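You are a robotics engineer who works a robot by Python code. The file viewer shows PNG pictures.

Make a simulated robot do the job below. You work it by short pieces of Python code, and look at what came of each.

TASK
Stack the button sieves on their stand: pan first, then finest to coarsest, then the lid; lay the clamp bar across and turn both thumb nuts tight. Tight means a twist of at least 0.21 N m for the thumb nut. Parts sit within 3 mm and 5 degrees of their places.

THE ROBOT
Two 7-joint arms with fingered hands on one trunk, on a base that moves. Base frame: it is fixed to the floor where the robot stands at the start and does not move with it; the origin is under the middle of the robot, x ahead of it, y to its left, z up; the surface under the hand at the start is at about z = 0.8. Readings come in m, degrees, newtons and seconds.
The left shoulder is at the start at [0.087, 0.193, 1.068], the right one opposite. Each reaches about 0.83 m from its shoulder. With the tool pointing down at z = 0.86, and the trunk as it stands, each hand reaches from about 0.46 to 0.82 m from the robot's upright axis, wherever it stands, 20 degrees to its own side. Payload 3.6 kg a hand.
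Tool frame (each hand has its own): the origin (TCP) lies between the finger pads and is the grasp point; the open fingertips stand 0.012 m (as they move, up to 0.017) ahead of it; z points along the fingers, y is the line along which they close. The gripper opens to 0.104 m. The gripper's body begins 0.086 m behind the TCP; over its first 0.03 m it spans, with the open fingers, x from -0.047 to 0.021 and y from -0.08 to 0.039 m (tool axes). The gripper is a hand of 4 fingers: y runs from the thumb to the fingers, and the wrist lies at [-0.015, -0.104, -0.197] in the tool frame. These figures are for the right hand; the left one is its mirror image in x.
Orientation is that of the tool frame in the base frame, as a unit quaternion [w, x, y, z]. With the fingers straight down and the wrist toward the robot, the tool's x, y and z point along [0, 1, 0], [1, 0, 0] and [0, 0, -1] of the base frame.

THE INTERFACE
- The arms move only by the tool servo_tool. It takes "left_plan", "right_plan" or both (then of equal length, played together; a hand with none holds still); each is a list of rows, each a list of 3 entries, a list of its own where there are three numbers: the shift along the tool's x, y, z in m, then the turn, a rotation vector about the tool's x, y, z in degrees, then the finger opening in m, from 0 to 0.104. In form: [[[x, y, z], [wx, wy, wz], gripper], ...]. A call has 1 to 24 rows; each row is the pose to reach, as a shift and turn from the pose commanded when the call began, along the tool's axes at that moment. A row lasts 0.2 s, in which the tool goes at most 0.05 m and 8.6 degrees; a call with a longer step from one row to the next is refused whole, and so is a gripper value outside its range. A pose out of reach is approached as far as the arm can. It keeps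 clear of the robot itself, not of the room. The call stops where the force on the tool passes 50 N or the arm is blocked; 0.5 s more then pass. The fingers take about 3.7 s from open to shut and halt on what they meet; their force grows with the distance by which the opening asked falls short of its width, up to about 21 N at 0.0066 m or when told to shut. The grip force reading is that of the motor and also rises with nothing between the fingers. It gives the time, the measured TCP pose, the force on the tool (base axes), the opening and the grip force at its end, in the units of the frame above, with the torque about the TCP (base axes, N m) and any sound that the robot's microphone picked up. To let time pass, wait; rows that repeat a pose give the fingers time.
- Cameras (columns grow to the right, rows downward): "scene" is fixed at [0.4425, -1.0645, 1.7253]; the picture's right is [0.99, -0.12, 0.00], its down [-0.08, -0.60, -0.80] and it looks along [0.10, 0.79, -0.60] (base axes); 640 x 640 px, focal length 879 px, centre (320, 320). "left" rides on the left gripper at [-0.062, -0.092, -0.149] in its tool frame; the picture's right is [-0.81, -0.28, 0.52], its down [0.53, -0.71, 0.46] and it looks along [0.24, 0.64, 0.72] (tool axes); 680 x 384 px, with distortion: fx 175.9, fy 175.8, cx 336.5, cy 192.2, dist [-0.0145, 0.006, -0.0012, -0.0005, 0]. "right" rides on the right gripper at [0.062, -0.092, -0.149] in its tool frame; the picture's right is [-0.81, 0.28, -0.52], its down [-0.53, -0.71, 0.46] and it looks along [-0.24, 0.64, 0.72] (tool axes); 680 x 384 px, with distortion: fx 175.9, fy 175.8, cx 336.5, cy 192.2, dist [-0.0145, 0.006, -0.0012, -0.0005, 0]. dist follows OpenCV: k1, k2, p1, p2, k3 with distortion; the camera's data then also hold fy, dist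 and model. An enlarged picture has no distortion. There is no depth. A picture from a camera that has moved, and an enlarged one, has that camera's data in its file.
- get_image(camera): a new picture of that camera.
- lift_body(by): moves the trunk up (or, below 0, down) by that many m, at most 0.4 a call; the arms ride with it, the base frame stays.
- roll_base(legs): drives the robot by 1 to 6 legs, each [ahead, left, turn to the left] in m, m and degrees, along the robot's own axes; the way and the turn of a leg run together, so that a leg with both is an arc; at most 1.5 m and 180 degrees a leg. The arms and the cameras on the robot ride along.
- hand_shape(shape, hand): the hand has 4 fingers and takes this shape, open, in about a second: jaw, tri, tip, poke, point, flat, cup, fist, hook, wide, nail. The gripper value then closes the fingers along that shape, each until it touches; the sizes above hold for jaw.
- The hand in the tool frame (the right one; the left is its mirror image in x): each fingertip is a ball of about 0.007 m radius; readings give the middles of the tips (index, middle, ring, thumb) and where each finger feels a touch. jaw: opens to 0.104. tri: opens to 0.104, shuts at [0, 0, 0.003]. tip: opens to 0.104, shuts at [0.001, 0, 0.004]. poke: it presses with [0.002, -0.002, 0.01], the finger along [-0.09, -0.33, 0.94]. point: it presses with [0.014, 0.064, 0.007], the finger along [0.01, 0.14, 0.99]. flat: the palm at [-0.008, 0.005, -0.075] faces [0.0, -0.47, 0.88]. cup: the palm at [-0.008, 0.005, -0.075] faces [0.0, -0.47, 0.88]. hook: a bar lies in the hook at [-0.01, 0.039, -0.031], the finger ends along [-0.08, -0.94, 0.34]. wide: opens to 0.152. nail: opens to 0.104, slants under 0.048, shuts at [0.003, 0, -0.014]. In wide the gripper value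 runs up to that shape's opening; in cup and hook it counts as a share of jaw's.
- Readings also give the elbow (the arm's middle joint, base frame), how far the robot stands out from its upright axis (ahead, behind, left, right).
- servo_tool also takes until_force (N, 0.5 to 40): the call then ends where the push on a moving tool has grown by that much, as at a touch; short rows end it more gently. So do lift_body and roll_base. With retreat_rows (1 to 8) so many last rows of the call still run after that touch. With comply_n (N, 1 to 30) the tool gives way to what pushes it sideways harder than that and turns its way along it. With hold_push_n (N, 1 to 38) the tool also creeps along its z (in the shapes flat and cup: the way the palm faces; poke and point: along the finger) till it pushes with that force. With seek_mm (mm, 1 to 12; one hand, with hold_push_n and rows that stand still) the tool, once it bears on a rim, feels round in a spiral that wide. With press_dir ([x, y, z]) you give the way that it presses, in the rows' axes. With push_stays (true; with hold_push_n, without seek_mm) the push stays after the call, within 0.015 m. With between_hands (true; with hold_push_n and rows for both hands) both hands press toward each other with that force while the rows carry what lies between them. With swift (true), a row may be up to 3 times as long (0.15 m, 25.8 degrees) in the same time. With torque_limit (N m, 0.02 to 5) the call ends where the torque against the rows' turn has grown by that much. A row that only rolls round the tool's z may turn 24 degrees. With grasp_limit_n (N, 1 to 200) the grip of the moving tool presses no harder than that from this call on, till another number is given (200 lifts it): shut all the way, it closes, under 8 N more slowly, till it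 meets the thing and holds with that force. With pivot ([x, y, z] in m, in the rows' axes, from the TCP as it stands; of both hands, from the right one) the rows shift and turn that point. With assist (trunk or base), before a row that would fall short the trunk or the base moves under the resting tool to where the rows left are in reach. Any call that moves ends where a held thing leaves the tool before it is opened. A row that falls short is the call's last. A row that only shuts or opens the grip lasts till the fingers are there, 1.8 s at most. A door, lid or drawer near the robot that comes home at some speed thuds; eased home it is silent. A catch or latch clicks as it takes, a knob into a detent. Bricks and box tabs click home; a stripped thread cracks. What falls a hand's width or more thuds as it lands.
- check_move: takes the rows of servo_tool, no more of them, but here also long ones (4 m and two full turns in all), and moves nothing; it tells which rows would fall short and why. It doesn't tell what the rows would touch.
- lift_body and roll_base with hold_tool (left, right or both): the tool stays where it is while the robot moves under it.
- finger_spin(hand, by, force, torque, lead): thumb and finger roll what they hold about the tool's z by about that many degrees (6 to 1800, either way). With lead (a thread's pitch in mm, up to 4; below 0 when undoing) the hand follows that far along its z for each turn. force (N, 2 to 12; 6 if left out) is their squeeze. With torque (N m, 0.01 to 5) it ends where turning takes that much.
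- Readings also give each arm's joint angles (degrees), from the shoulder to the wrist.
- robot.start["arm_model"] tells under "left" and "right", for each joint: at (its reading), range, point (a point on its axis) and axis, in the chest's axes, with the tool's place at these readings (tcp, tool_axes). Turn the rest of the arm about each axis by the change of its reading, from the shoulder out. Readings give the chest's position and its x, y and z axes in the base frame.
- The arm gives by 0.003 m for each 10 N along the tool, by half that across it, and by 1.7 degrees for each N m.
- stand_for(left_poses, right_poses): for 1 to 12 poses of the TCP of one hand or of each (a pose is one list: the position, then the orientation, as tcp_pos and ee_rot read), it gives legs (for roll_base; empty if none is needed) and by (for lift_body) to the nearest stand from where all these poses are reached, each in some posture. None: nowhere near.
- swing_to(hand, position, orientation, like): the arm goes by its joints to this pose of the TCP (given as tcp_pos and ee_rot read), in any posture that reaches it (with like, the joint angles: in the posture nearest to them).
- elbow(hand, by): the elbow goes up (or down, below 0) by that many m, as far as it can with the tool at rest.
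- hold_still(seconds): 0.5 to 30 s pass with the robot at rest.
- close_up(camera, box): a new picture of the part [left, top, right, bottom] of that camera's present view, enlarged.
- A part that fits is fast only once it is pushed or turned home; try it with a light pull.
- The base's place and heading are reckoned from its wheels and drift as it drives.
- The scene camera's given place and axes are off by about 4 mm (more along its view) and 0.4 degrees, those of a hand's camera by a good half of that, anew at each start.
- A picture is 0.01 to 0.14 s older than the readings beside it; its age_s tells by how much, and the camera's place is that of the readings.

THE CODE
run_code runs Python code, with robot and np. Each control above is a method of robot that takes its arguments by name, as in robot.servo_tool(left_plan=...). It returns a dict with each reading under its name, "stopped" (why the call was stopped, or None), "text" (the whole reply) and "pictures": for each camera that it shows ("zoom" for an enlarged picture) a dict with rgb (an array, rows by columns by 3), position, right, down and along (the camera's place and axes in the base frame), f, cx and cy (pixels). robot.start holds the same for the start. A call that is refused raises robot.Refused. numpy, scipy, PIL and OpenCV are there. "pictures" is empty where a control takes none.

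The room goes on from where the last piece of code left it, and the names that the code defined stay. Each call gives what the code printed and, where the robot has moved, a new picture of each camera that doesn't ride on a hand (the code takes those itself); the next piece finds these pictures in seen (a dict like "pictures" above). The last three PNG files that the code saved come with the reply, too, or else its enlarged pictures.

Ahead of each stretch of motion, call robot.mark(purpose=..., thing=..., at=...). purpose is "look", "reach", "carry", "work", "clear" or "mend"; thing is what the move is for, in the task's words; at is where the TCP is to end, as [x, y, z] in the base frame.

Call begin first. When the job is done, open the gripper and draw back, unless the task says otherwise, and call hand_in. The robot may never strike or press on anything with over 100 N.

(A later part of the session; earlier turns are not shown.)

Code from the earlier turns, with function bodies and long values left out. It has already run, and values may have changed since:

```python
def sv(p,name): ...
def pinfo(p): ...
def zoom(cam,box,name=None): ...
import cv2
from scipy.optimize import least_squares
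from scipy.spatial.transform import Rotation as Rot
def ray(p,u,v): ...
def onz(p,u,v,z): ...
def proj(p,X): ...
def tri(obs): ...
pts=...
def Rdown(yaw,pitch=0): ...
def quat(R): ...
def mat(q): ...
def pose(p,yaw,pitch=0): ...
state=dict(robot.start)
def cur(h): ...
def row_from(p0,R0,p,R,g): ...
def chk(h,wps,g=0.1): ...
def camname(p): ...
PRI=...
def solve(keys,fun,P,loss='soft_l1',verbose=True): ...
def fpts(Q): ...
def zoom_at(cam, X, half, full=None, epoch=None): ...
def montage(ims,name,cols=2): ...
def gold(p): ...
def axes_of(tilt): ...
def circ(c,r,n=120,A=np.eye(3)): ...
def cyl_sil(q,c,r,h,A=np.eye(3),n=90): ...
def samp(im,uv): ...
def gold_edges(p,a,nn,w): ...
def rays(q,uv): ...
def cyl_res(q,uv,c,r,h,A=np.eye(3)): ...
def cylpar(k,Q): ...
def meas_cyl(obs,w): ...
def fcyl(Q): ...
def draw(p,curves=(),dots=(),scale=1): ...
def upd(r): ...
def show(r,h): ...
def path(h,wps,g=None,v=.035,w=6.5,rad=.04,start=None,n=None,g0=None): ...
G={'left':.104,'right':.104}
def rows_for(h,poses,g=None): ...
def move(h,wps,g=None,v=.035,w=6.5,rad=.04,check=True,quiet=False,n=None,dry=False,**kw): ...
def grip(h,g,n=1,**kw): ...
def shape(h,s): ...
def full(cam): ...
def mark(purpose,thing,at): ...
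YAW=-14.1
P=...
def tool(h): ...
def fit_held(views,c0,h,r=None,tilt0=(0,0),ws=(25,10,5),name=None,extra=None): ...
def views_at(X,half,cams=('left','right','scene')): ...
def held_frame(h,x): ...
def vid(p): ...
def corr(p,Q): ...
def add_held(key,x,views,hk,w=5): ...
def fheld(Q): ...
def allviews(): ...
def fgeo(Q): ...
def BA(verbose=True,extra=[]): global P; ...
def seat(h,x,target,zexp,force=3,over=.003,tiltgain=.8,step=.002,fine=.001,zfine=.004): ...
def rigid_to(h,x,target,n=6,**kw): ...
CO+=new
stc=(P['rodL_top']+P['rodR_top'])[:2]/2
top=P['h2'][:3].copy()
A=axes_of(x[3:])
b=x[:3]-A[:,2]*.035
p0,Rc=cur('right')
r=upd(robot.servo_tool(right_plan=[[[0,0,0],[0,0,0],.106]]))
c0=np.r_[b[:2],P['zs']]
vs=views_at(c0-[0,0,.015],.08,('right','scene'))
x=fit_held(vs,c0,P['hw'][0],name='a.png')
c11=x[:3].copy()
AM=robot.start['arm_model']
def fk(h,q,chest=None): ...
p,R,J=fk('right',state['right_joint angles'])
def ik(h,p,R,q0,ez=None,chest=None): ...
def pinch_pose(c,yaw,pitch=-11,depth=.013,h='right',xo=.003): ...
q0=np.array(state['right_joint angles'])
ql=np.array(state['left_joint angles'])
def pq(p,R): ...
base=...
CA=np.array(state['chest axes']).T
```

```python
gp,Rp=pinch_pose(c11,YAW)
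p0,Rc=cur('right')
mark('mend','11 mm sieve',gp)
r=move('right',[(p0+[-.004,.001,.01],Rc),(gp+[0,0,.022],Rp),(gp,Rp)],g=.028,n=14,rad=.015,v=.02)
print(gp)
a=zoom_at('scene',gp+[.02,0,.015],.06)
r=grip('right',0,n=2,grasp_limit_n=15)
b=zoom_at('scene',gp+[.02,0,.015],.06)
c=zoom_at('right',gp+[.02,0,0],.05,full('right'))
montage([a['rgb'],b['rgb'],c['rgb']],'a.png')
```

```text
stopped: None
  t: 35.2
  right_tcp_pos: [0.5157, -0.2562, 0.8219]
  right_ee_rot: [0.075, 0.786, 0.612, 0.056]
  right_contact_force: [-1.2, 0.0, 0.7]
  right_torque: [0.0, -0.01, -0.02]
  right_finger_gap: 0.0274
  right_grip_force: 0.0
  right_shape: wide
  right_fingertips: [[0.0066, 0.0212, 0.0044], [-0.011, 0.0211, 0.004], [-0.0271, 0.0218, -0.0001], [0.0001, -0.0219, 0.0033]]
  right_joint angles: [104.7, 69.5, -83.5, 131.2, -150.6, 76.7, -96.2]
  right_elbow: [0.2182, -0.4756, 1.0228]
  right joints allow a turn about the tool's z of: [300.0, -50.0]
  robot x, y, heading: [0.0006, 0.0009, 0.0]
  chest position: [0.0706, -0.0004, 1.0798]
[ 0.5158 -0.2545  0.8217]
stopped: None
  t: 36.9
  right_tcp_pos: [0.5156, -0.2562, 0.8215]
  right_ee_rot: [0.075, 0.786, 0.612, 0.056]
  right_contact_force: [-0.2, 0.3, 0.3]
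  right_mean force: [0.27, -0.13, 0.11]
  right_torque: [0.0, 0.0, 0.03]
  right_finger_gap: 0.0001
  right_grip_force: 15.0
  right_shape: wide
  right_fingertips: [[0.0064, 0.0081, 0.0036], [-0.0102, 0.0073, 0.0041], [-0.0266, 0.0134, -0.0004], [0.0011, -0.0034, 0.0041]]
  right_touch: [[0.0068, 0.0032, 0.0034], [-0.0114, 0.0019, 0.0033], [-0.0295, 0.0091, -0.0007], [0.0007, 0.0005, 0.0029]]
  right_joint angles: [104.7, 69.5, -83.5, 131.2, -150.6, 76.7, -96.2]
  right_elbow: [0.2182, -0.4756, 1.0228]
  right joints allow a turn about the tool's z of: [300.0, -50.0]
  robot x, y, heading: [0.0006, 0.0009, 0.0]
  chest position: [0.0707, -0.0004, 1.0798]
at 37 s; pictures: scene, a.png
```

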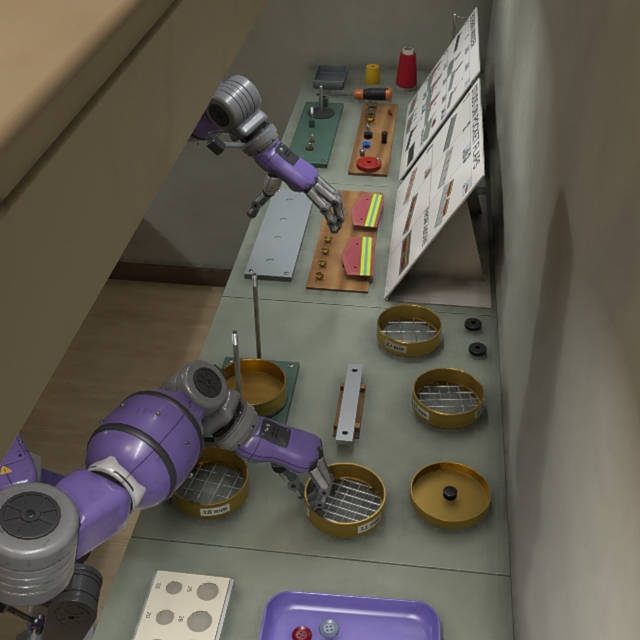

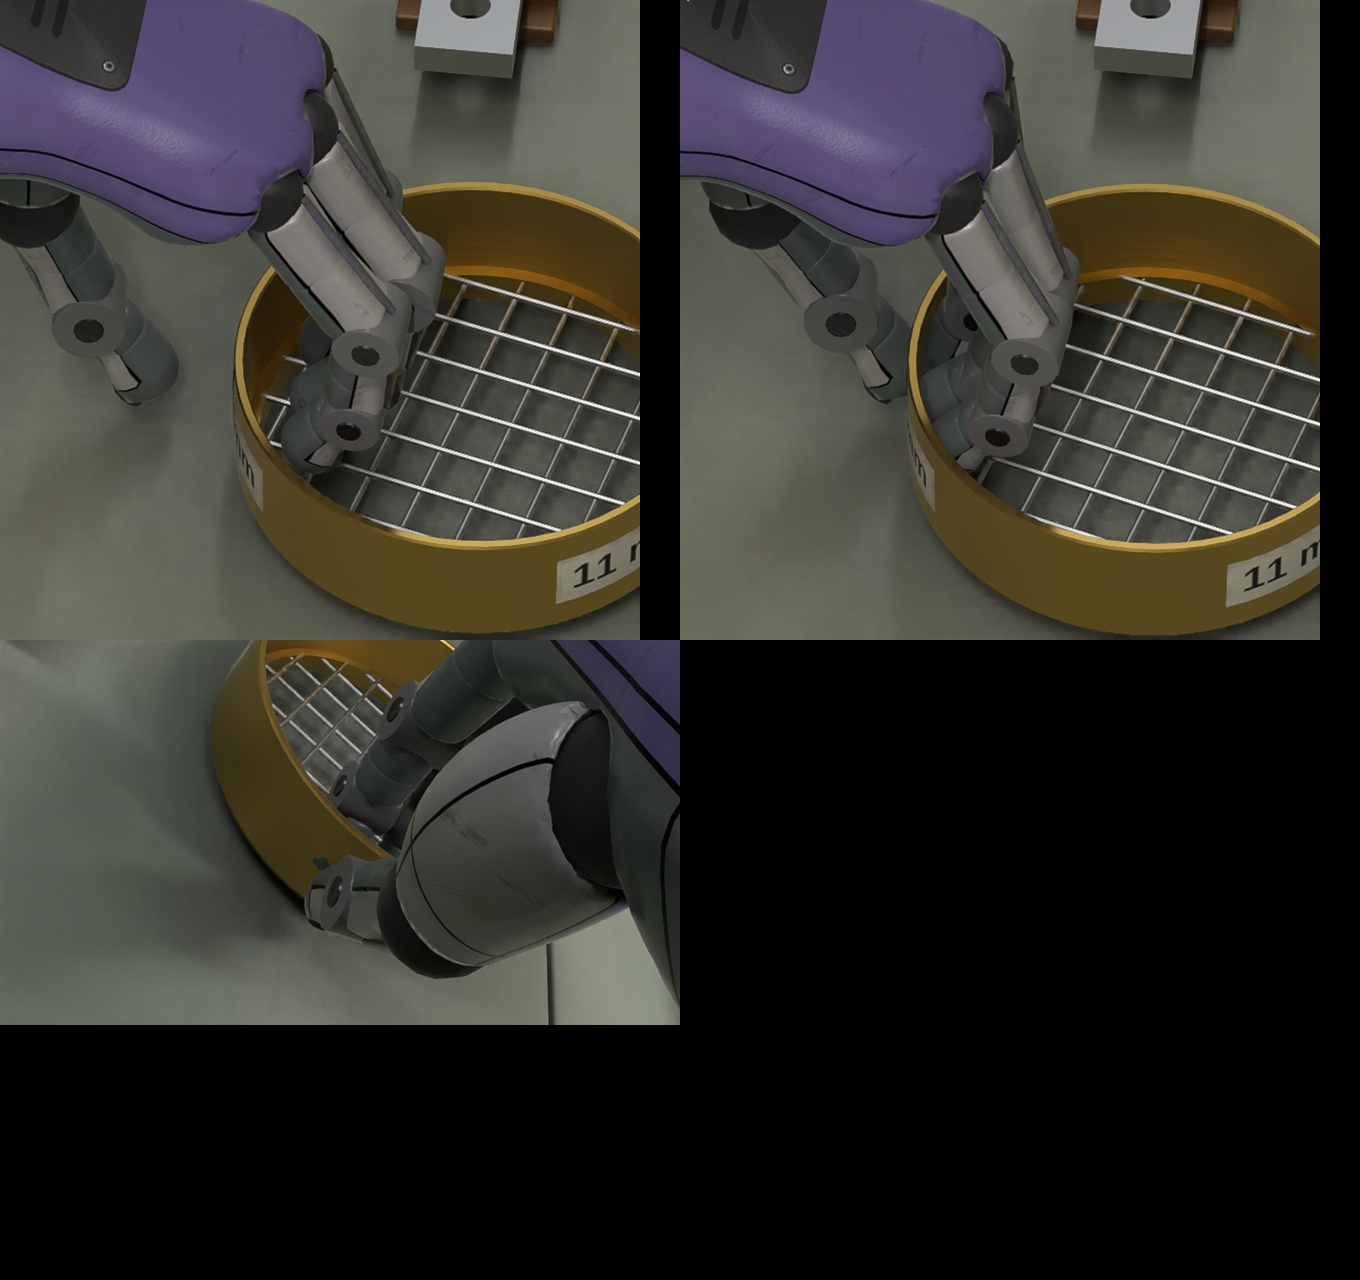

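```python
mark('carry','11 mm sieve',pinch_pose(np.r_[stc,.875],YAW)[0])
p0,Rc=cur('right')
r=move('right',[(p0+[0,0,.03],Rc)],v=.012)
p1,Rc=cur('right'); c0=c11+(p1-p0)
vs=views_at(c0-[0,0,.015],.08,('right','scene'))
x=fit_held(vs,c0-[0,0,.005],P['hw'][0],name='a.png',tilt0=(.02,.1),ws=(50,25,10,5))
print('in tool',Rc.T@(x[:3]-p1))
```

```text
stopped: None
  t: 38.3
  right_tcp_pos: [0.5153, -0.2564, 0.8522]
  right_ee_rot: [0.073, 0.785, 0.612, 0.057]
  right_contact_force: [-0.5, -0.6, -1.2]
  right_torque: [0.01, 0.08, -0.06]
  right_finger_gap: 0.0001
  right_grip_force: 14.6
  right_shape: wide
  right_fingertips: [[0.0064, 0.0081, 0.0036], [-0.011, 0.0073, 0.0023], [-0.027, 0.0122, 0.0001], [0.0023, -0.0051, 0.0032]]
  right_touch: [[0.0069, 0.0033, 0.0035], [-0.0108, 0.0016, 0.0017], [-0.0298, 0.0077, -0.0018], [0.0, -0.0002, 0.0039]]
  right_joint angles: [110.1, 70.3, -83.0, 132.5, -145.0, 78.8, -98.2]
  right_elbow: [0.2146, -0.4784, 1.0375]
  right joints allow a turn about the tool's z of: [300.0, -50.0]
  robot x, y, heading: [0.0006, 0.0009, 0.0]
  chest position: [0.0708, -0.0004, 1.0795]
centre [ 0.5673 -0.2753  0.8539] tilt deg [2.4004 9.6847] res [(32, 0.33), (71, 0.13)]
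in tool [-0.0056  0.0544  0.0084]
at 38 s; pictures: scene, a.png
```

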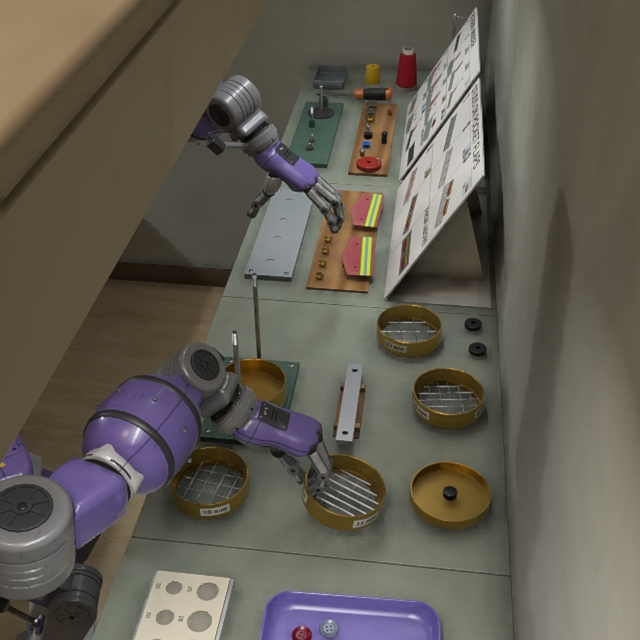

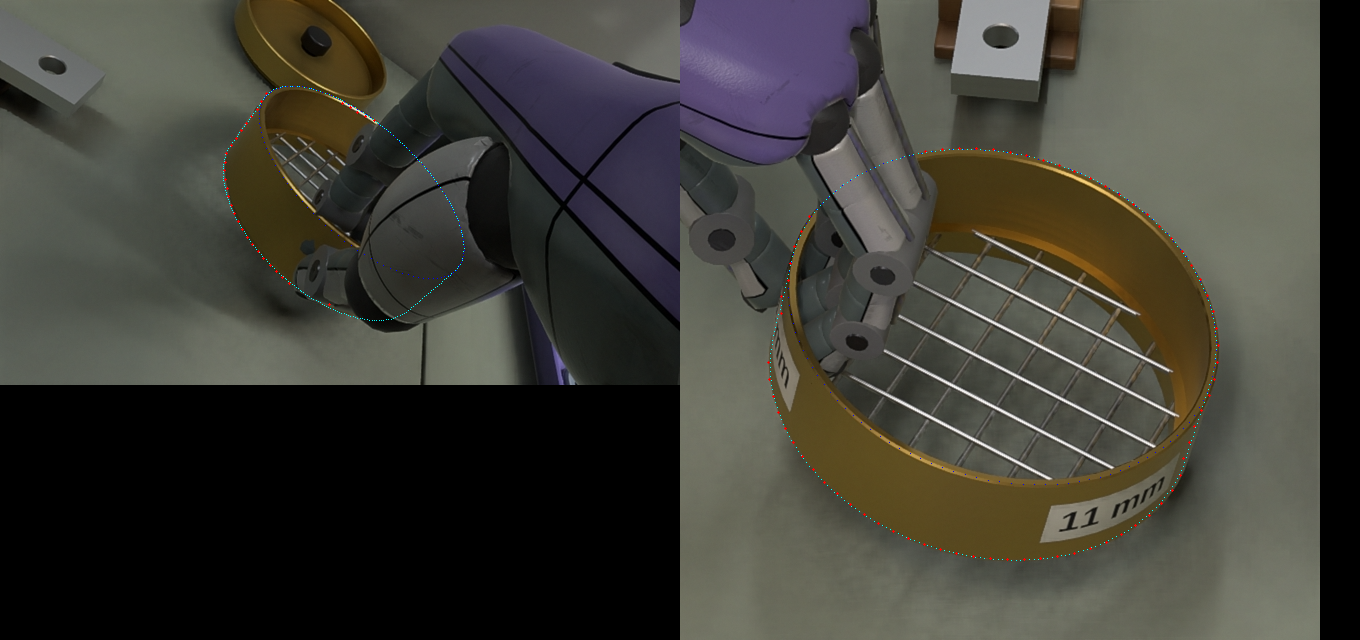

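```python
PP=-21
pp=lambda c,y,h='right':pq(*pinch_pose(c,y,pitch=PP,h=h))
base=[pp(c11+[0,0,.1],-14),pp(np.r_[stc,1.05],-12),pp(np.r_[stc,.875],-12),pp(np.r_[P['s14'],.835],0)]
print(robot.stand_for(right_poses=base)['text'])
for y in (-30,-45,-60):
    print(y,robot.stand_for(right_poses=base,left_poses=[pp(np.r_[P['s18'],.835],y,'left'),pp(np.r_[P['s18'],1.05],y,'left'),pp(np.r_[P['s23'],.835],-14,'left'),pp(np.r_[stc,1.05],-20,'left'),pp(np.r_[stc,.93],-20,'left')])['text'])
for d in ([-.1,0,0],[-.12,0,0],[-.1,0,.05]):
    ch=(np.array(state['chest position'])+d,CA); print(d)
    for nm,c,yaws in [('stack1',np.r_[stc,.875],[-12]),('over',np.r_[stc,1.05],[-12]),('14',np.r_[P['s14'],.835],[0]),('18',np.r_[P['s18'],.835],[-50,30,45])]:
        for y in yaws: print('  ',nm,y,*ik('right',*pinch_pose(c,y,PP),q0,chest=ch))
    for nm,c,yaws in [('stack3',np.r_[stc,.93],[-20]),('over',np.r_[stc,1.05],[-20]),('23',np.r_[P['s23'],.835],[-14]),('18',np.r_[P['s18'],.835],[-45,-60])]:
        for y in yaws: print('   L',nm,y,*ik('left',*pinch_pose(c,y,PP,h='left'),ql,chest=ch))
```

```text
legs: []
by: 0.1
-30 legs: [[0.0, -0.075, 0.0], [0.0, 0.0, 15.0]]
by: 0.1
-45 legs: [[-0.075, 0.0, 0.0]]
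by: 0.0
-60 legs: [[-0.075, 0.0, 0.0]]
by: 0.0
[-0.1, 0, 0]
   stack1 -12 [ 109.   24.  -88.  128. -161.  115.  -80.] 0.0 [ 0.274 -0.291  0.989]
   over -12 [ 138.   23.  -79.  125. -127.  115.  -81.] 0.0 [ 0.276 -0.289  1.145]
   14 0 [ 112.   16.  -86.   54. -149.   44. -118.] 0.0 [ 0.289 -0.251  1.005]
   18 -50 [ 136.   24. -124.  132. -123.  115.  -22.] 0.0 [ 0.278 -0.3    1.114]
   18 30 [  99.   96.  -90.  137. -148.   18. -133.] 0.0 [-0.014 -0.506  1.069]
   18 45 [  21.  106.  -19.  125. -164.   -8. -116.] 0.0 [ 0.031 -0.495  1.137]
   L stack3 -20 [106.  31. -73. 132.  27. -89.  70.] 0.0 [0.259 0.327 0.988]
   L over -20 [127.  29. -68. 127.  49. -92.  71.] 0.0 [0.272 0.321 1.091]
   L 23 -14 [104.  25. -72.  64.  39. -38.  37.] 0.0 [0.266 0.301 0.977]
   L 18 -45 [ 92.  12. -80. 117.  16. -70.  56.] 0.0 [0.253 0.231 0.906]
   L 18 -60 [ 93.  18. -76. 114.  33. -53.  35.] 0.0 [0.25  0.264 0.914]
[-0.12, 0, 0]
   stack1 -12 [ 110.   24.  -88.  125. -161.  111.  -82.] 0.0 [ 0.255 -0.293  0.993]
   over -12 [ 134.   23.  -76.  121. -132.  115.  -86.] 0.0 [ 0.261 -0.287  1.124]
   14 0 [ 113.   11.  -86.   42. -145.   39. -124.] 0.0 [ 0.273 -0.223  1.008]
   18 -50 [ 134.   26. -122.  128. -127.  115.  -28.] 0.0 [ 0.256 -0.309  1.104]
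   18 30 [ 101.   92.  -90.  133. -143.   19. -137.] 0.0 [-0.017 -0.506  1.062]
   18 45 [  11.  107.   -8.  121. -164.   -9. -115.] 0.0 [ 0.029 -0.493  1.136]
   L stack3 -20 [106.  31. -73. 128.  28. -85.  68.] 0.0 [0.239 0.327 0.99 ]
   L over -20 [126.  29. -68. 123.  49. -89.  68.] 0.0 [0.252 0.321 1.088]
   L 23 -14 [107.  22. -73.  55.  45. -35.  31.] 0.0 [0.256 0.281 0.985]
   L 18 -45 [ 93.  13. -79. 114.  18. -66.  54.] 0.0 [0.235 0.233 0.91 ]
   L 18 -60 [ 94.  18. -76. 110.  36. -50.  32.] 0.0 [0.234 0.263 0.92 ]
[-0.1, 0, 0.05]
   stack1 -12 [ 109.   23.  -99.  125. -164.  109.  -73.] 0.0 [ 0.274 -0.29   1.036]
   over -12 [ 132.   23.  -83.  128. -135.  115.  -78.] 0.0 [ 0.282 -0.289  1.16 ]
   14 0 [ 108.   13.  -88.   48. -153.   38. -114.] 0.0 [ 0.285 -0.236  1.032]
   18 -50 [ 128.   24. -127.  127. -131.  115.  -21.] 0.0 [ 0.283 -0.296  1.119]
   18 30 [ 148.   93. -147.  132. -164.   16. -123.] 3.5 [-0.001 -0.505  1.097]
   18 45 [   0.   99.   -3.  121. -164.   -7. -124.] 0.0 [ 0.039 -0.501  1.142]
   L stack3 -20 [ 98.  31. -75. 131.  18. -85.  69.] 0.0 [0.242 0.33  0.999]
   L over -20 [118.  30. -70. 130.  40. -91.  71.] 0.0 [0.271 0.323 1.098]
   L 23 -14 [ 99.  23. -71.  59.  35. -33.  37.] 0.0 [0.262 0.289 1.002]
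   L 18 -45 [ 85.  13. -82. 113.   9. -64.  54.] 0.0 [0.229 0.235 0.923]
   L 18 -60 [ 86.  18. -77. 110.  28. -48.  32.] 0.0 [0.23  0.264 0.933]
at 38 s; pictures: scene
```

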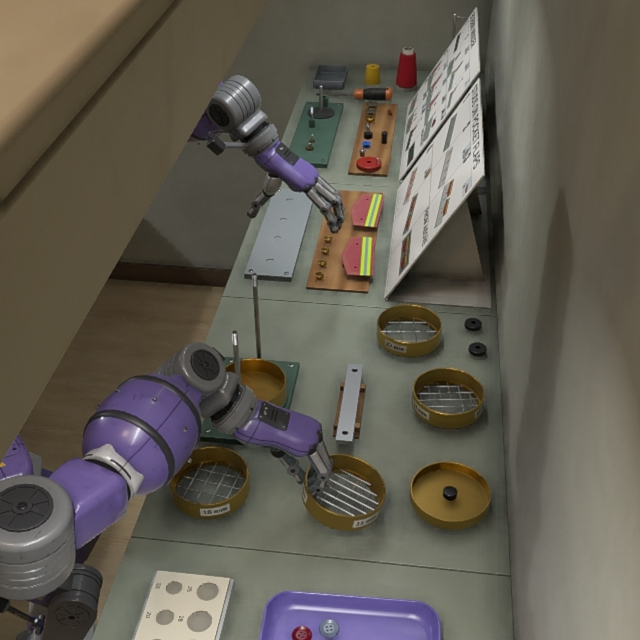

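```python
mark('carry','11 mm sieve',pinch_pose(np.r_[stc,.875],YAW,PP)[0])
r=upd(robot.roll_base(legs=[[-.11,0,0]],hold_tool='both')); print(r['text'])
EPOCH='e1'; P['e1']=np.zeros(6); PRI['e1']=np.r_[.005,.005,.0005,.0005,.0005,.01]
p1,Rc=cur('right')
vs=views_at(x[:3]-[0,0,.015],.08,('right','scene'))
x=fit_held(vs,x[:3],P['hw'][0],name='a.png',tilt0=x[3:],ws=(25,10,5))
print('in tool',Rc.T@(x[:3]-p1))
Lv=zoom_at('left',np.r_[stc,.821],.095,full('left'))
draw(Lv,[],[(proj(corr(Lv,P),P[k]),'red') for k in pts],2).save('b.png')
for k in pts: print(k,2*proj(corr(Lv,P),P[k]))
```

```text
t: 41.2
left_tcp_pos: [0.548, 0.2123, 0.9678]
left_ee_rot: [-0.001, 0.843, 0.538, -0.001]
left_contact_force: [-0.5, -0.4, -0.3]
left_torque: [-0.01, -0.01, -0.03]
left_finger_gap: 0.1344
left_grip_force: 0.1
left_shape: wide
left_fingertips: [[-0.006, 0.0735, -0.0075], [0.0114, 0.0754, -0.0058], [0.0263, 0.0752, -0.0097], [-0.0002, -0.0743, -0.0074]]
left_joint angles: [122.4, 45.0, -68.5, 79.5, 79.5, -73.1, 8.3]
left_elbow: [0.2167, 0.3953, 1.0728]
right_tcp_pos: [0.5158, -0.2566, 0.852]
right_ee_rot: [0.075, 0.786, 0.611, 0.059]
right_contact_force: [0.2, 0.0, -1.4]
right_torque: [0.04, 0.07, 0.01]
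right_finger_gap: 0.0001
right_grip_force: 14.9
right_shape: wide
right_fingertips: [[0.0064, 0.0081, 0.0036], [-0.0111, 0.0065, 0.0041], [-0.027, 0.0122, 0.0001], [-0.0001, -0.0059, 0.003]]
right_touch: [[0.0057, 0.0035, 0.0042], [-0.0121, 0.0017, 0.0024], [-0.0301, 0.0079, -0.0018], [-0.0004, 0.0004, 0.0033]]
right_joint angles: [111.3, 56.7, -81.2, 107.0, -142.3, 71.1, -108.1]
right_elbow: [0.1673, -0.4368, 1.0307]
trunk travel left (down, up): [-0.298, 0.238]
robot x, y, heading: [-0.1117, -0.0018, 0.1]
stands out: [0.75, 0.284, 0.468, 0.507]
chest position: [-0.04, 0.0001, 1.0802]
chest axes: [[0.8256, 0.0009, -0.5643], [-0.001, 1.0, 0.0001], [0.5643, 0.0005, 0.8256]]
centre [ 0.5666 -0.2753  0.8535] tilt deg [ 3.4858 10.3966] res [(33, 0.23), (71, 0.1)]
in tool [-0.0056  0.0532  0.0088]
screw_nearL [[706.3445 708.9221]]
screw_farL [[355.6968 503.7228]]
screw_nearR [[1331.3996  260.5487]]
screw_farR [[793.9183 153.1131]]
rodL_top [[771.1279 -36.7494]]
rodR_top [[1843.3178 -932.193 ]]
holeL [[145.1677 338.7397]]
holeR [[439.3545  84.8363]]
nut1 [[-311.9918  412.6114]]
nut2 [[-230.906   328.8206]]
knob [[ 292.0004 -103.6452]]
at 41 s; pictures: scene, a.png, b.png
```

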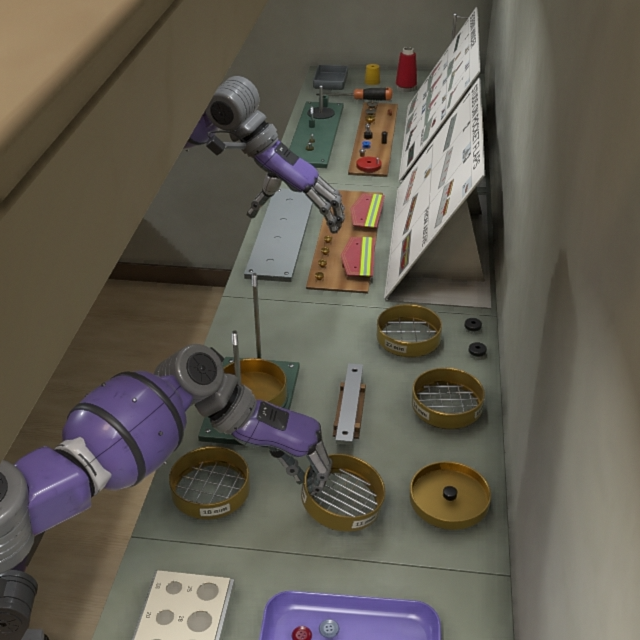

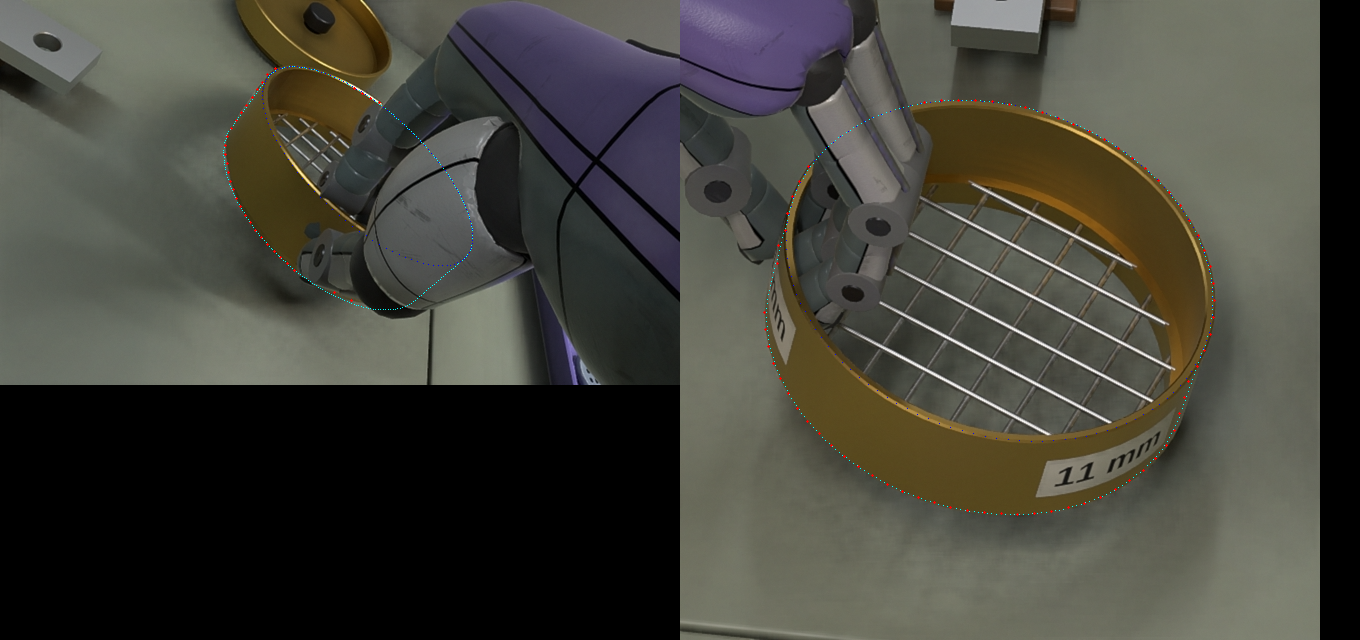

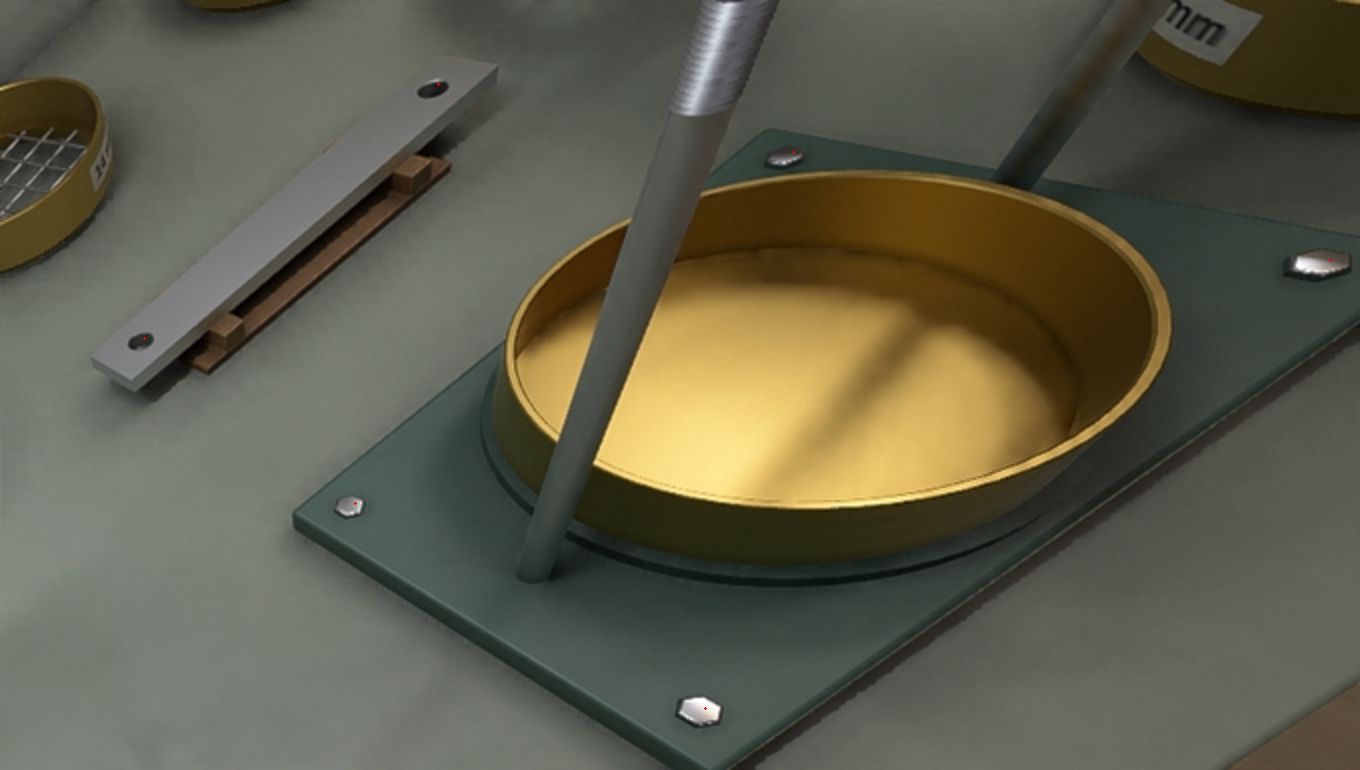

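```python
for k,uv in [('screw_nearL',(699.5,711)),('screw_farL',(349.5,506)),('screw_nearR',(1320,263)),('screw_farR',(785,156)),('holeL',(140.5,341)),('holeR',(432.5,88.5))]: pts[k].append((Lv,uv[0]/2,uv[1]/2))
pts['holeR'].append((vs[0],47.5,42.5))
def reg(views,extra=[],verbose=True):
    global P
    ids=[vid(p) for p in views]
    def f(Q):
        r=[(proj(corr(p,Q),Q[k])[0]-[u,v])/.5 for k,o in pts.items() for p,u,v in o if vid(p) in ids]
        r+=[cyl_res(corr(p,Q),uv,*cylpar(k,Q))/.001 for p,k,uv in CO if vid(p) in ids and len(uv)]
        return np.concatenate(r)
    P=solve(sorted(set(ids))+extra,f,P,verbose=verbose)
reg([Lv,vs[0]],['e1'])
LREF=Lv
C0=np.array([.458,-.042,.9])
def cur(h):
    p,R=np.array(state[h+'_tcp_pos']),mat(state[h+'_ee_rot'])
    if EPOCH:
        b=P[EPOCH]; Rz=cv2.Rodrigues(np.array(b[3:]))[0]; p=Rz@(p-C0)+C0+b[:3]; R=Rz@R
    return p,R
x=fit_held(vs,x[:3],P['hw'][0],tilt0=x[3:],ws=(10,5))
ct,Rl=held_frame('right',x); print(ct)
def carry_wps(h,x,ztop,dyaw=0,zover=1.055,gap=.012):
    ct,Rl=held_frame(h,x); Rl2=Rot.from_euler('z',dyaw,degrees=True).as_matrix()@Rl
    return ct,[(np.r_[x[:2],zover]-Rl@ct,Rl),(np.r_[stc,zover]-Rl2@ct,Rl2),(np.r_[stc,ztop+.035+gap]-Rl2@ct,Rl2)]
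ct,wps=carry_wps('right',x,top[2],dyaw=4)
move('right',wps,rad=.03,dry=True)
```

```text
v_l_0.4394_0.1946_1.1173 [ 0.0006 -0.0003  0.0001  0.0012  0.0005  0.0001] +- [0.5 0.4 0.5 1.3 1.1 1.2]
v_r_0.4168_-0.1662_0.9797 [-0.0004 -0.0004 -0.0003  0.0006 -0.0008  0.0002] +- [0.5 0.5 0.5 1.4 1.4 1.4]
e1 [-0.0008 -0.0005 -0.0001 -0.     -0.0001 -0.0015] +- [0.6 0.5 0.4 0.5 0.5 1.6]
rms 0.4568290724588945 32
centre [ 0.5665 -0.2752  0.8534] tilt deg [3.163  9.8114] res [(33, 0.27), (71, 0.14)]
[-0.0046  0.054   0.0089]
20 every row is in reach
at 41 s; pictures: scene
```

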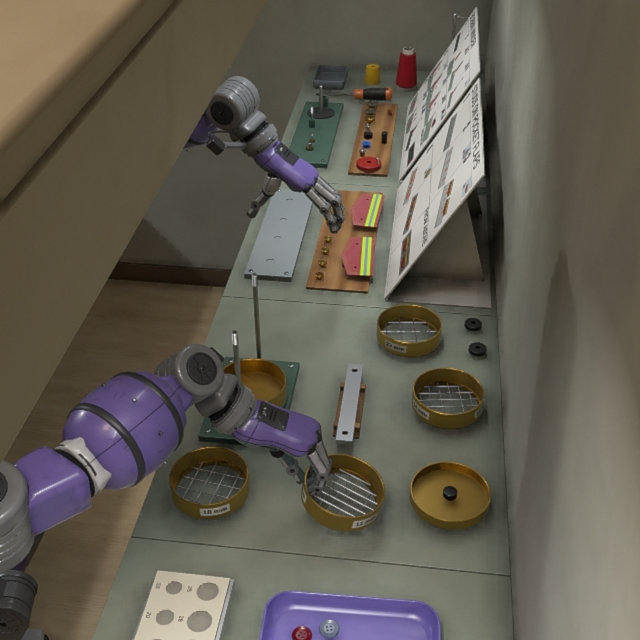

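```python
ct,wps=carry_wps('right',x,top[2],dyaw=4,zover=1.065,gap=.014)
mark('carry','11 mm sieve',wps[-1][0]-[0,0,.021])
r=move('right',wps,rad=.03)
def same_view(p,ref):
    # a camera that has not moved keeps the pose fitted before
    d=np.linalg.norm(p['position']-ref['position']); 
    if d<.0015:
        for k in ('position','right','down','along'): p[k]=ref[k]
        p.pop('_M',None); p['_v']=vid(ref)
    else: print('moved',d)
    return p
def look_stack(c0,h,ref=None,tilt0=(0,0),hh=None,half=.08,ws=(25,10,5),cams=('left','right','scene')):
    global vs
    vs=views_at(c0-[0,0,.025],half,cams)
    if ref is not None:
        for p in vs:
            if p['cam']==ref['cam']: same_view(p,ref)
    return fit_held(vs,c0,P['hw'][0] if hh is None else hh,name='a.png',tilt0=tilt0,ws=ws,extra=np.r_[circ(top,P['Ro'][0]),[P[k] for k in pts]])
p0,Rc=cur('right'); c0=p0+Rc@ct; print(c0)
x=look_stack(c0,'right',LREF)
print('in tool',Rc.T@(x[:3]-p0))
```

```text
stopped: None
  t: 45.6
  right_tcp_pos: [0.4031, -0.025, 0.8846]
  right_ee_rot: [0.143, 0.755, 0.63, 0.116]
  right_contact_force: [-0.1, -0.5, -1.5]
  right_torque: [0.01, 0.09, 0.04]
  right_finger_gap: 0.0001
  right_grip_force: 15.4
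  right_shape: wide
  right_fingertips: [[0.0064, 0.0081, 0.0036], [-0.0111, 0.0065, 0.0041], [-0.0277, 0.0118, -0.0009], [-0.0001, -0.0059, 0.003]]
  right_touch: [[0.0061, 0.0044, 0.0019], [-0.0122, 0.002, 0.0018], [-0.0294, 0.0078, -0.0027], [-0.0012, -0.0002, 0.0053]]
  right_joint angles: [137.6, 20.8, -109.9, 127.5, -140.7, 99.6, -60.5]
  right_elbow: [0.2737, -0.2781, 1.1227]
  right joints allow a turn about the tool's z of: [270.0, -80.0]
  robot x, y, heading: [-0.1118, -0.0018, 0.1]
  chest position: [-0.04, -0.0008, 1.0792]
[ 0.4541 -0.0396  0.8958]
centre [ 0.4542 -0.042   0.896 ] tilt deg [0.1548 1.765 ] res [(33, 0.19), (19, 0.34), (39, 0.22)]
in tool [-0.0069  0.0545  0.0089]
at 46 s; pictures: scene, a.png
```

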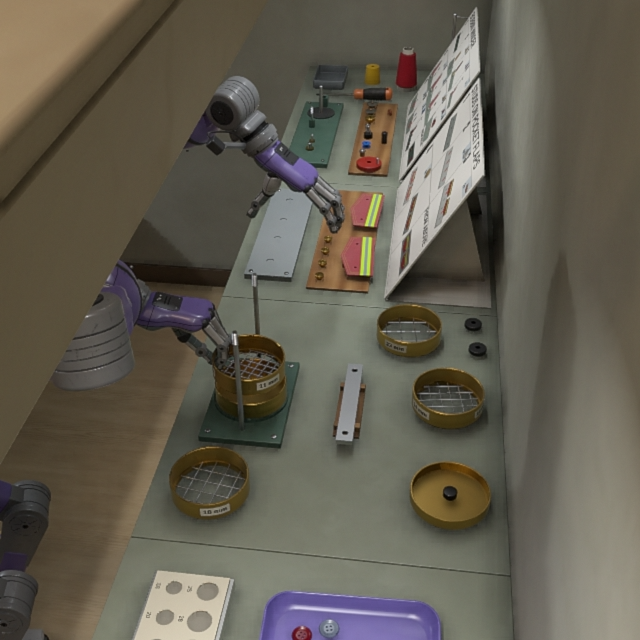

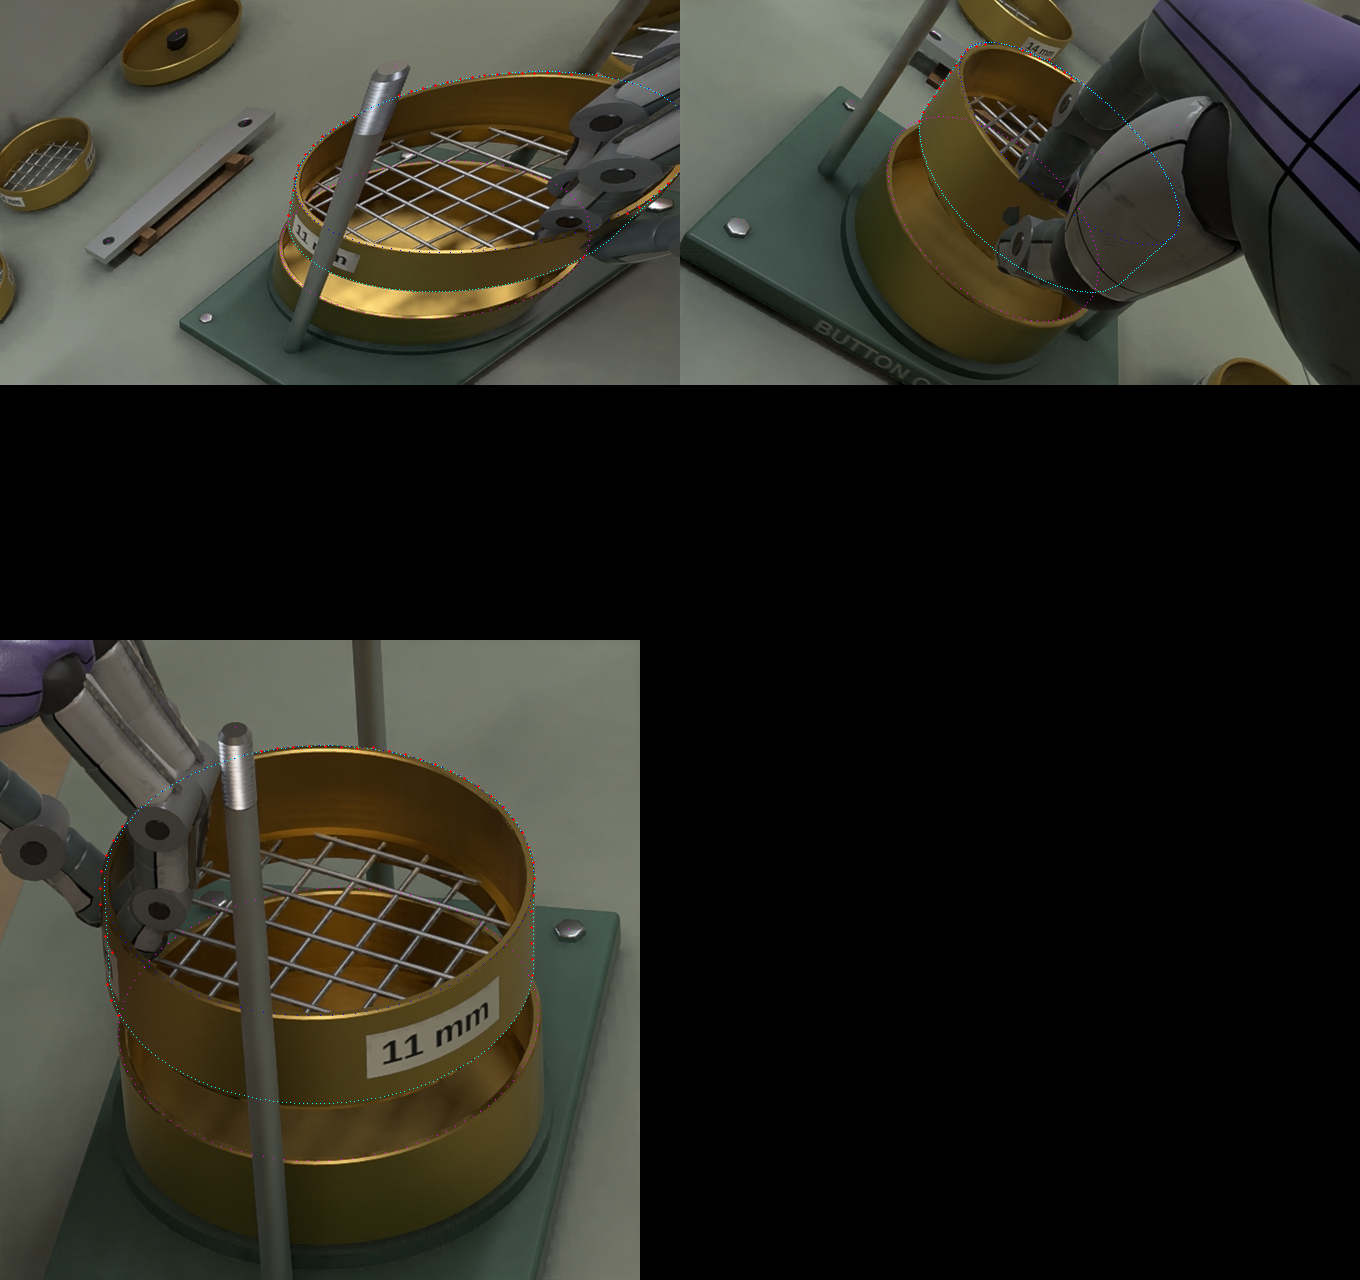

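```python
c0=seat('right',x,top[:2],top[2]+.0285,over=.002)
x=look_stack(c0,'right',LREF,ws=(12,6,4))
```

```text
stopped: stopped in row 16 (right hand): the force on the tool changed by as much as was asked; the commanded pose now lies on the row's line, as far along as the tool got
  t: 49.2
  right_tcp_pos: [0.403, -0.0222, 0.8629]
  right_ee_rot: [0.153, 0.753, 0.628, 0.121]
  right_contact_force: [1.4, 0.2, 1.2]
  right_torque: [0.02, 0.03, -0.03]
  right_finger_gap: 0.0001
  right_grip_force: 15.2
  right_shape: wide
  right_fingertips: [[0.0084, 0.0073, 0.0036], [-0.0105, 0.0052, 0.0039], [-0.0273, 0.0121, -0.0011], [0.0014, -0.0059, 0.0024]]
  right_touch: [[0.0093, 0.0028, 0.0036], [-0.0128, 0.0011, 0.0026], [-0.0295, 0.0073, -0.0029], [0.0008, -0.0008, 0.0046]]
  right_joint angles: [137.5, 18.0, -115.5, 126.6, -143.2, 98.5, -55.7]
  right_elbow: [0.2765, -0.2618, 1.1263]
  right joints allow a turn about the tool's z of: [270.0, -90.0]
  robot x, y, heading: [-0.1118, -0.0018, 0.1]
  chest position: [-0.0404, -0.0006, 1.0797]
  stopped in row 16 (right hand): the force on the tool changed by as much as was asked; the commanded pose now lies on the row's line, as far along as the tool got
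part by hand [ 0.4538 -0.0391  0.8755]
centre [ 0.4529 -0.0367  0.8795] tilt deg [-1.467  -4.7018] res [(40, 0.15), (20, 0.21), (38, 0.27)]
at 49 s; pictures: scene, a.png
```

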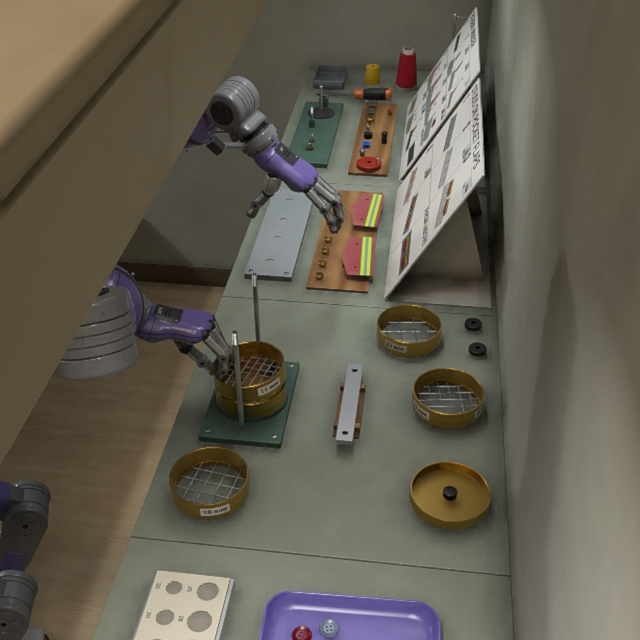

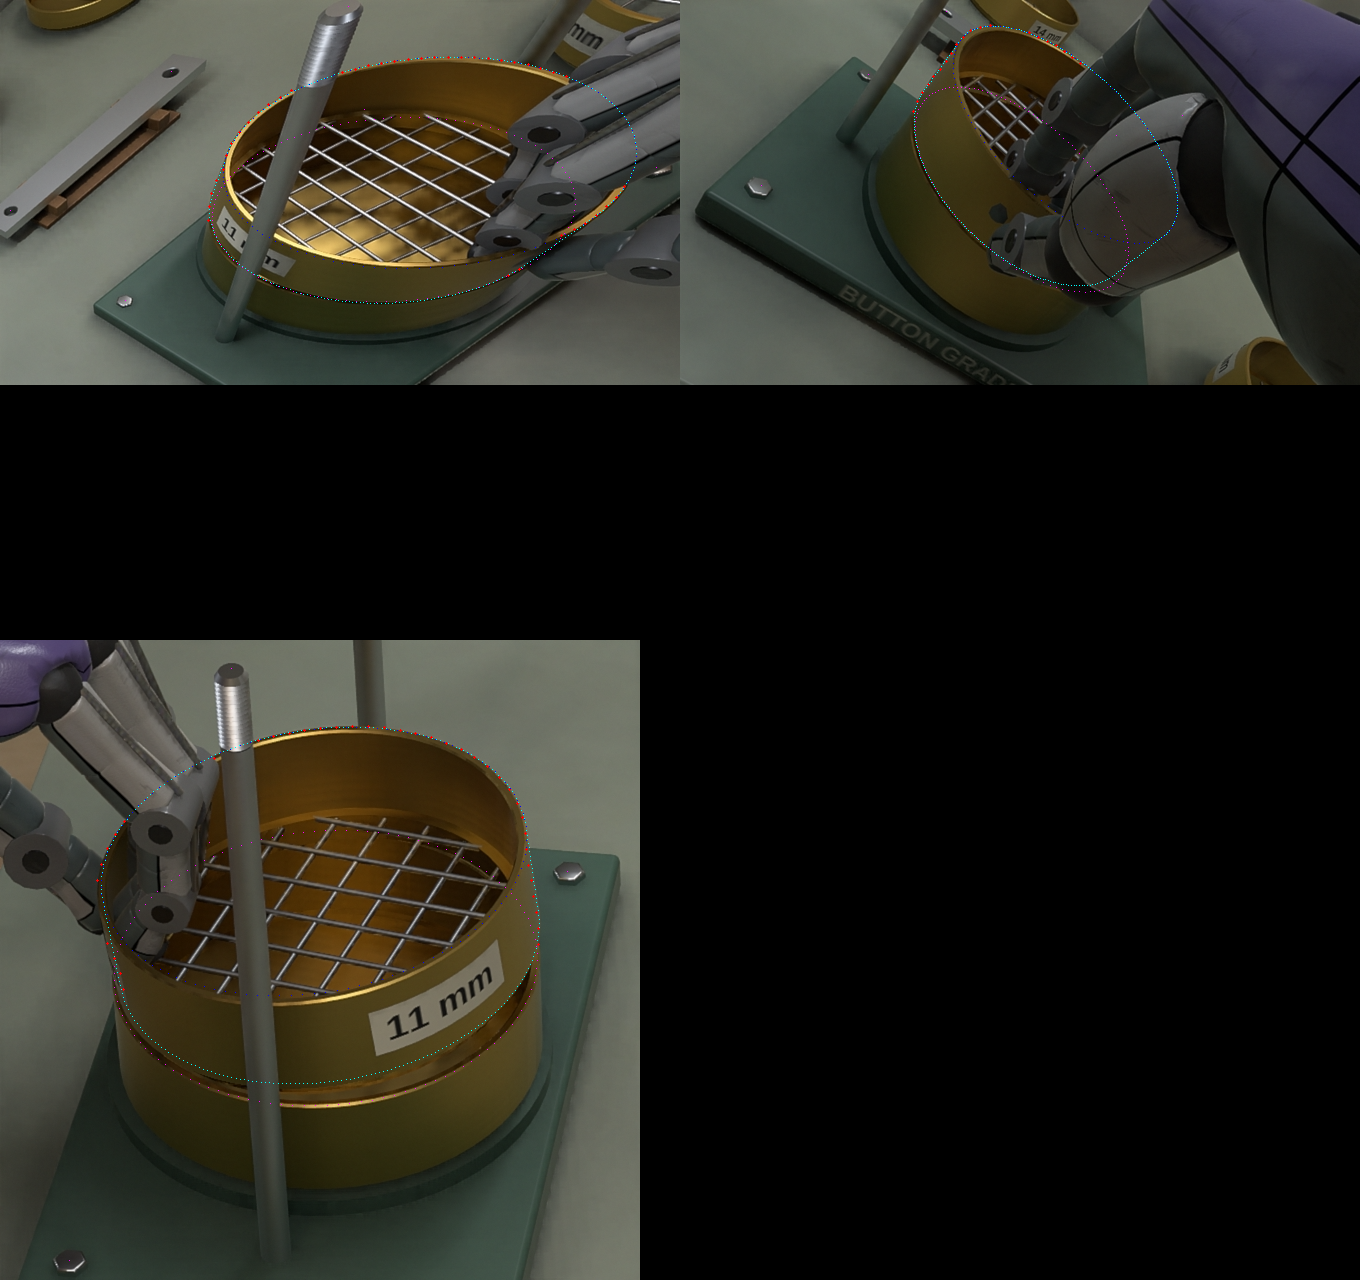

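```python
rigid_to('right',x,np.r_[top[:2],top[2]+.0287],n=5,until_force=8)
x=look_stack(np.r_[top[:2],top[2]+.029],'right',LREF,ws=(15,6,4))
```

```text
stopped: None
  t: 50.7
  right_tcp_pos: [0.4021, -0.0244, 0.8627]
  right_ee_rot: [0.115, 0.759, 0.633, 0.1]
  right_contact_force: [0.1, 0.0, -0.1]
  right_torque: [-0.05, 0.09, 0.0]
  right_finger_gap: 0.0001
  right_grip_force: 14.5
  right_shape: wide
  right_fingertips: [[0.0053, 0.0071, 0.0044], [-0.0105, 0.0052, 0.0039], [-0.0267, 0.0133, -0.0007], [-0.0005, -0.0048, 0.0035]]
  right_touch: [[0.0059, 0.0034, 0.0022], [-0.0119, 0.0009, 0.0021], [-0.0296, 0.0088, -0.0021], [-0.001, -0.0008, 0.004]]
  right_joint angles: [137.9, 20.7, -113.2, 125.7, -139.0, 94.2, -58.7]
  right_elbow: [0.272, -0.2782, 1.1283]
  right joints allow a turn about the tool's z of: [270.0, -80.0]
  robot x, y, heading: [-0.1118, -0.0018, 0.1]
  chest position: [-0.0403, -0.0006, 1.0797]
centre [ 0.4545 -0.0384  0.8747] tilt deg [-1.2251  1.323 ] res [(39, 0.3), (19, 0.29), (38, 0.21)]
at 51 s; pictures: scene, a.png
```

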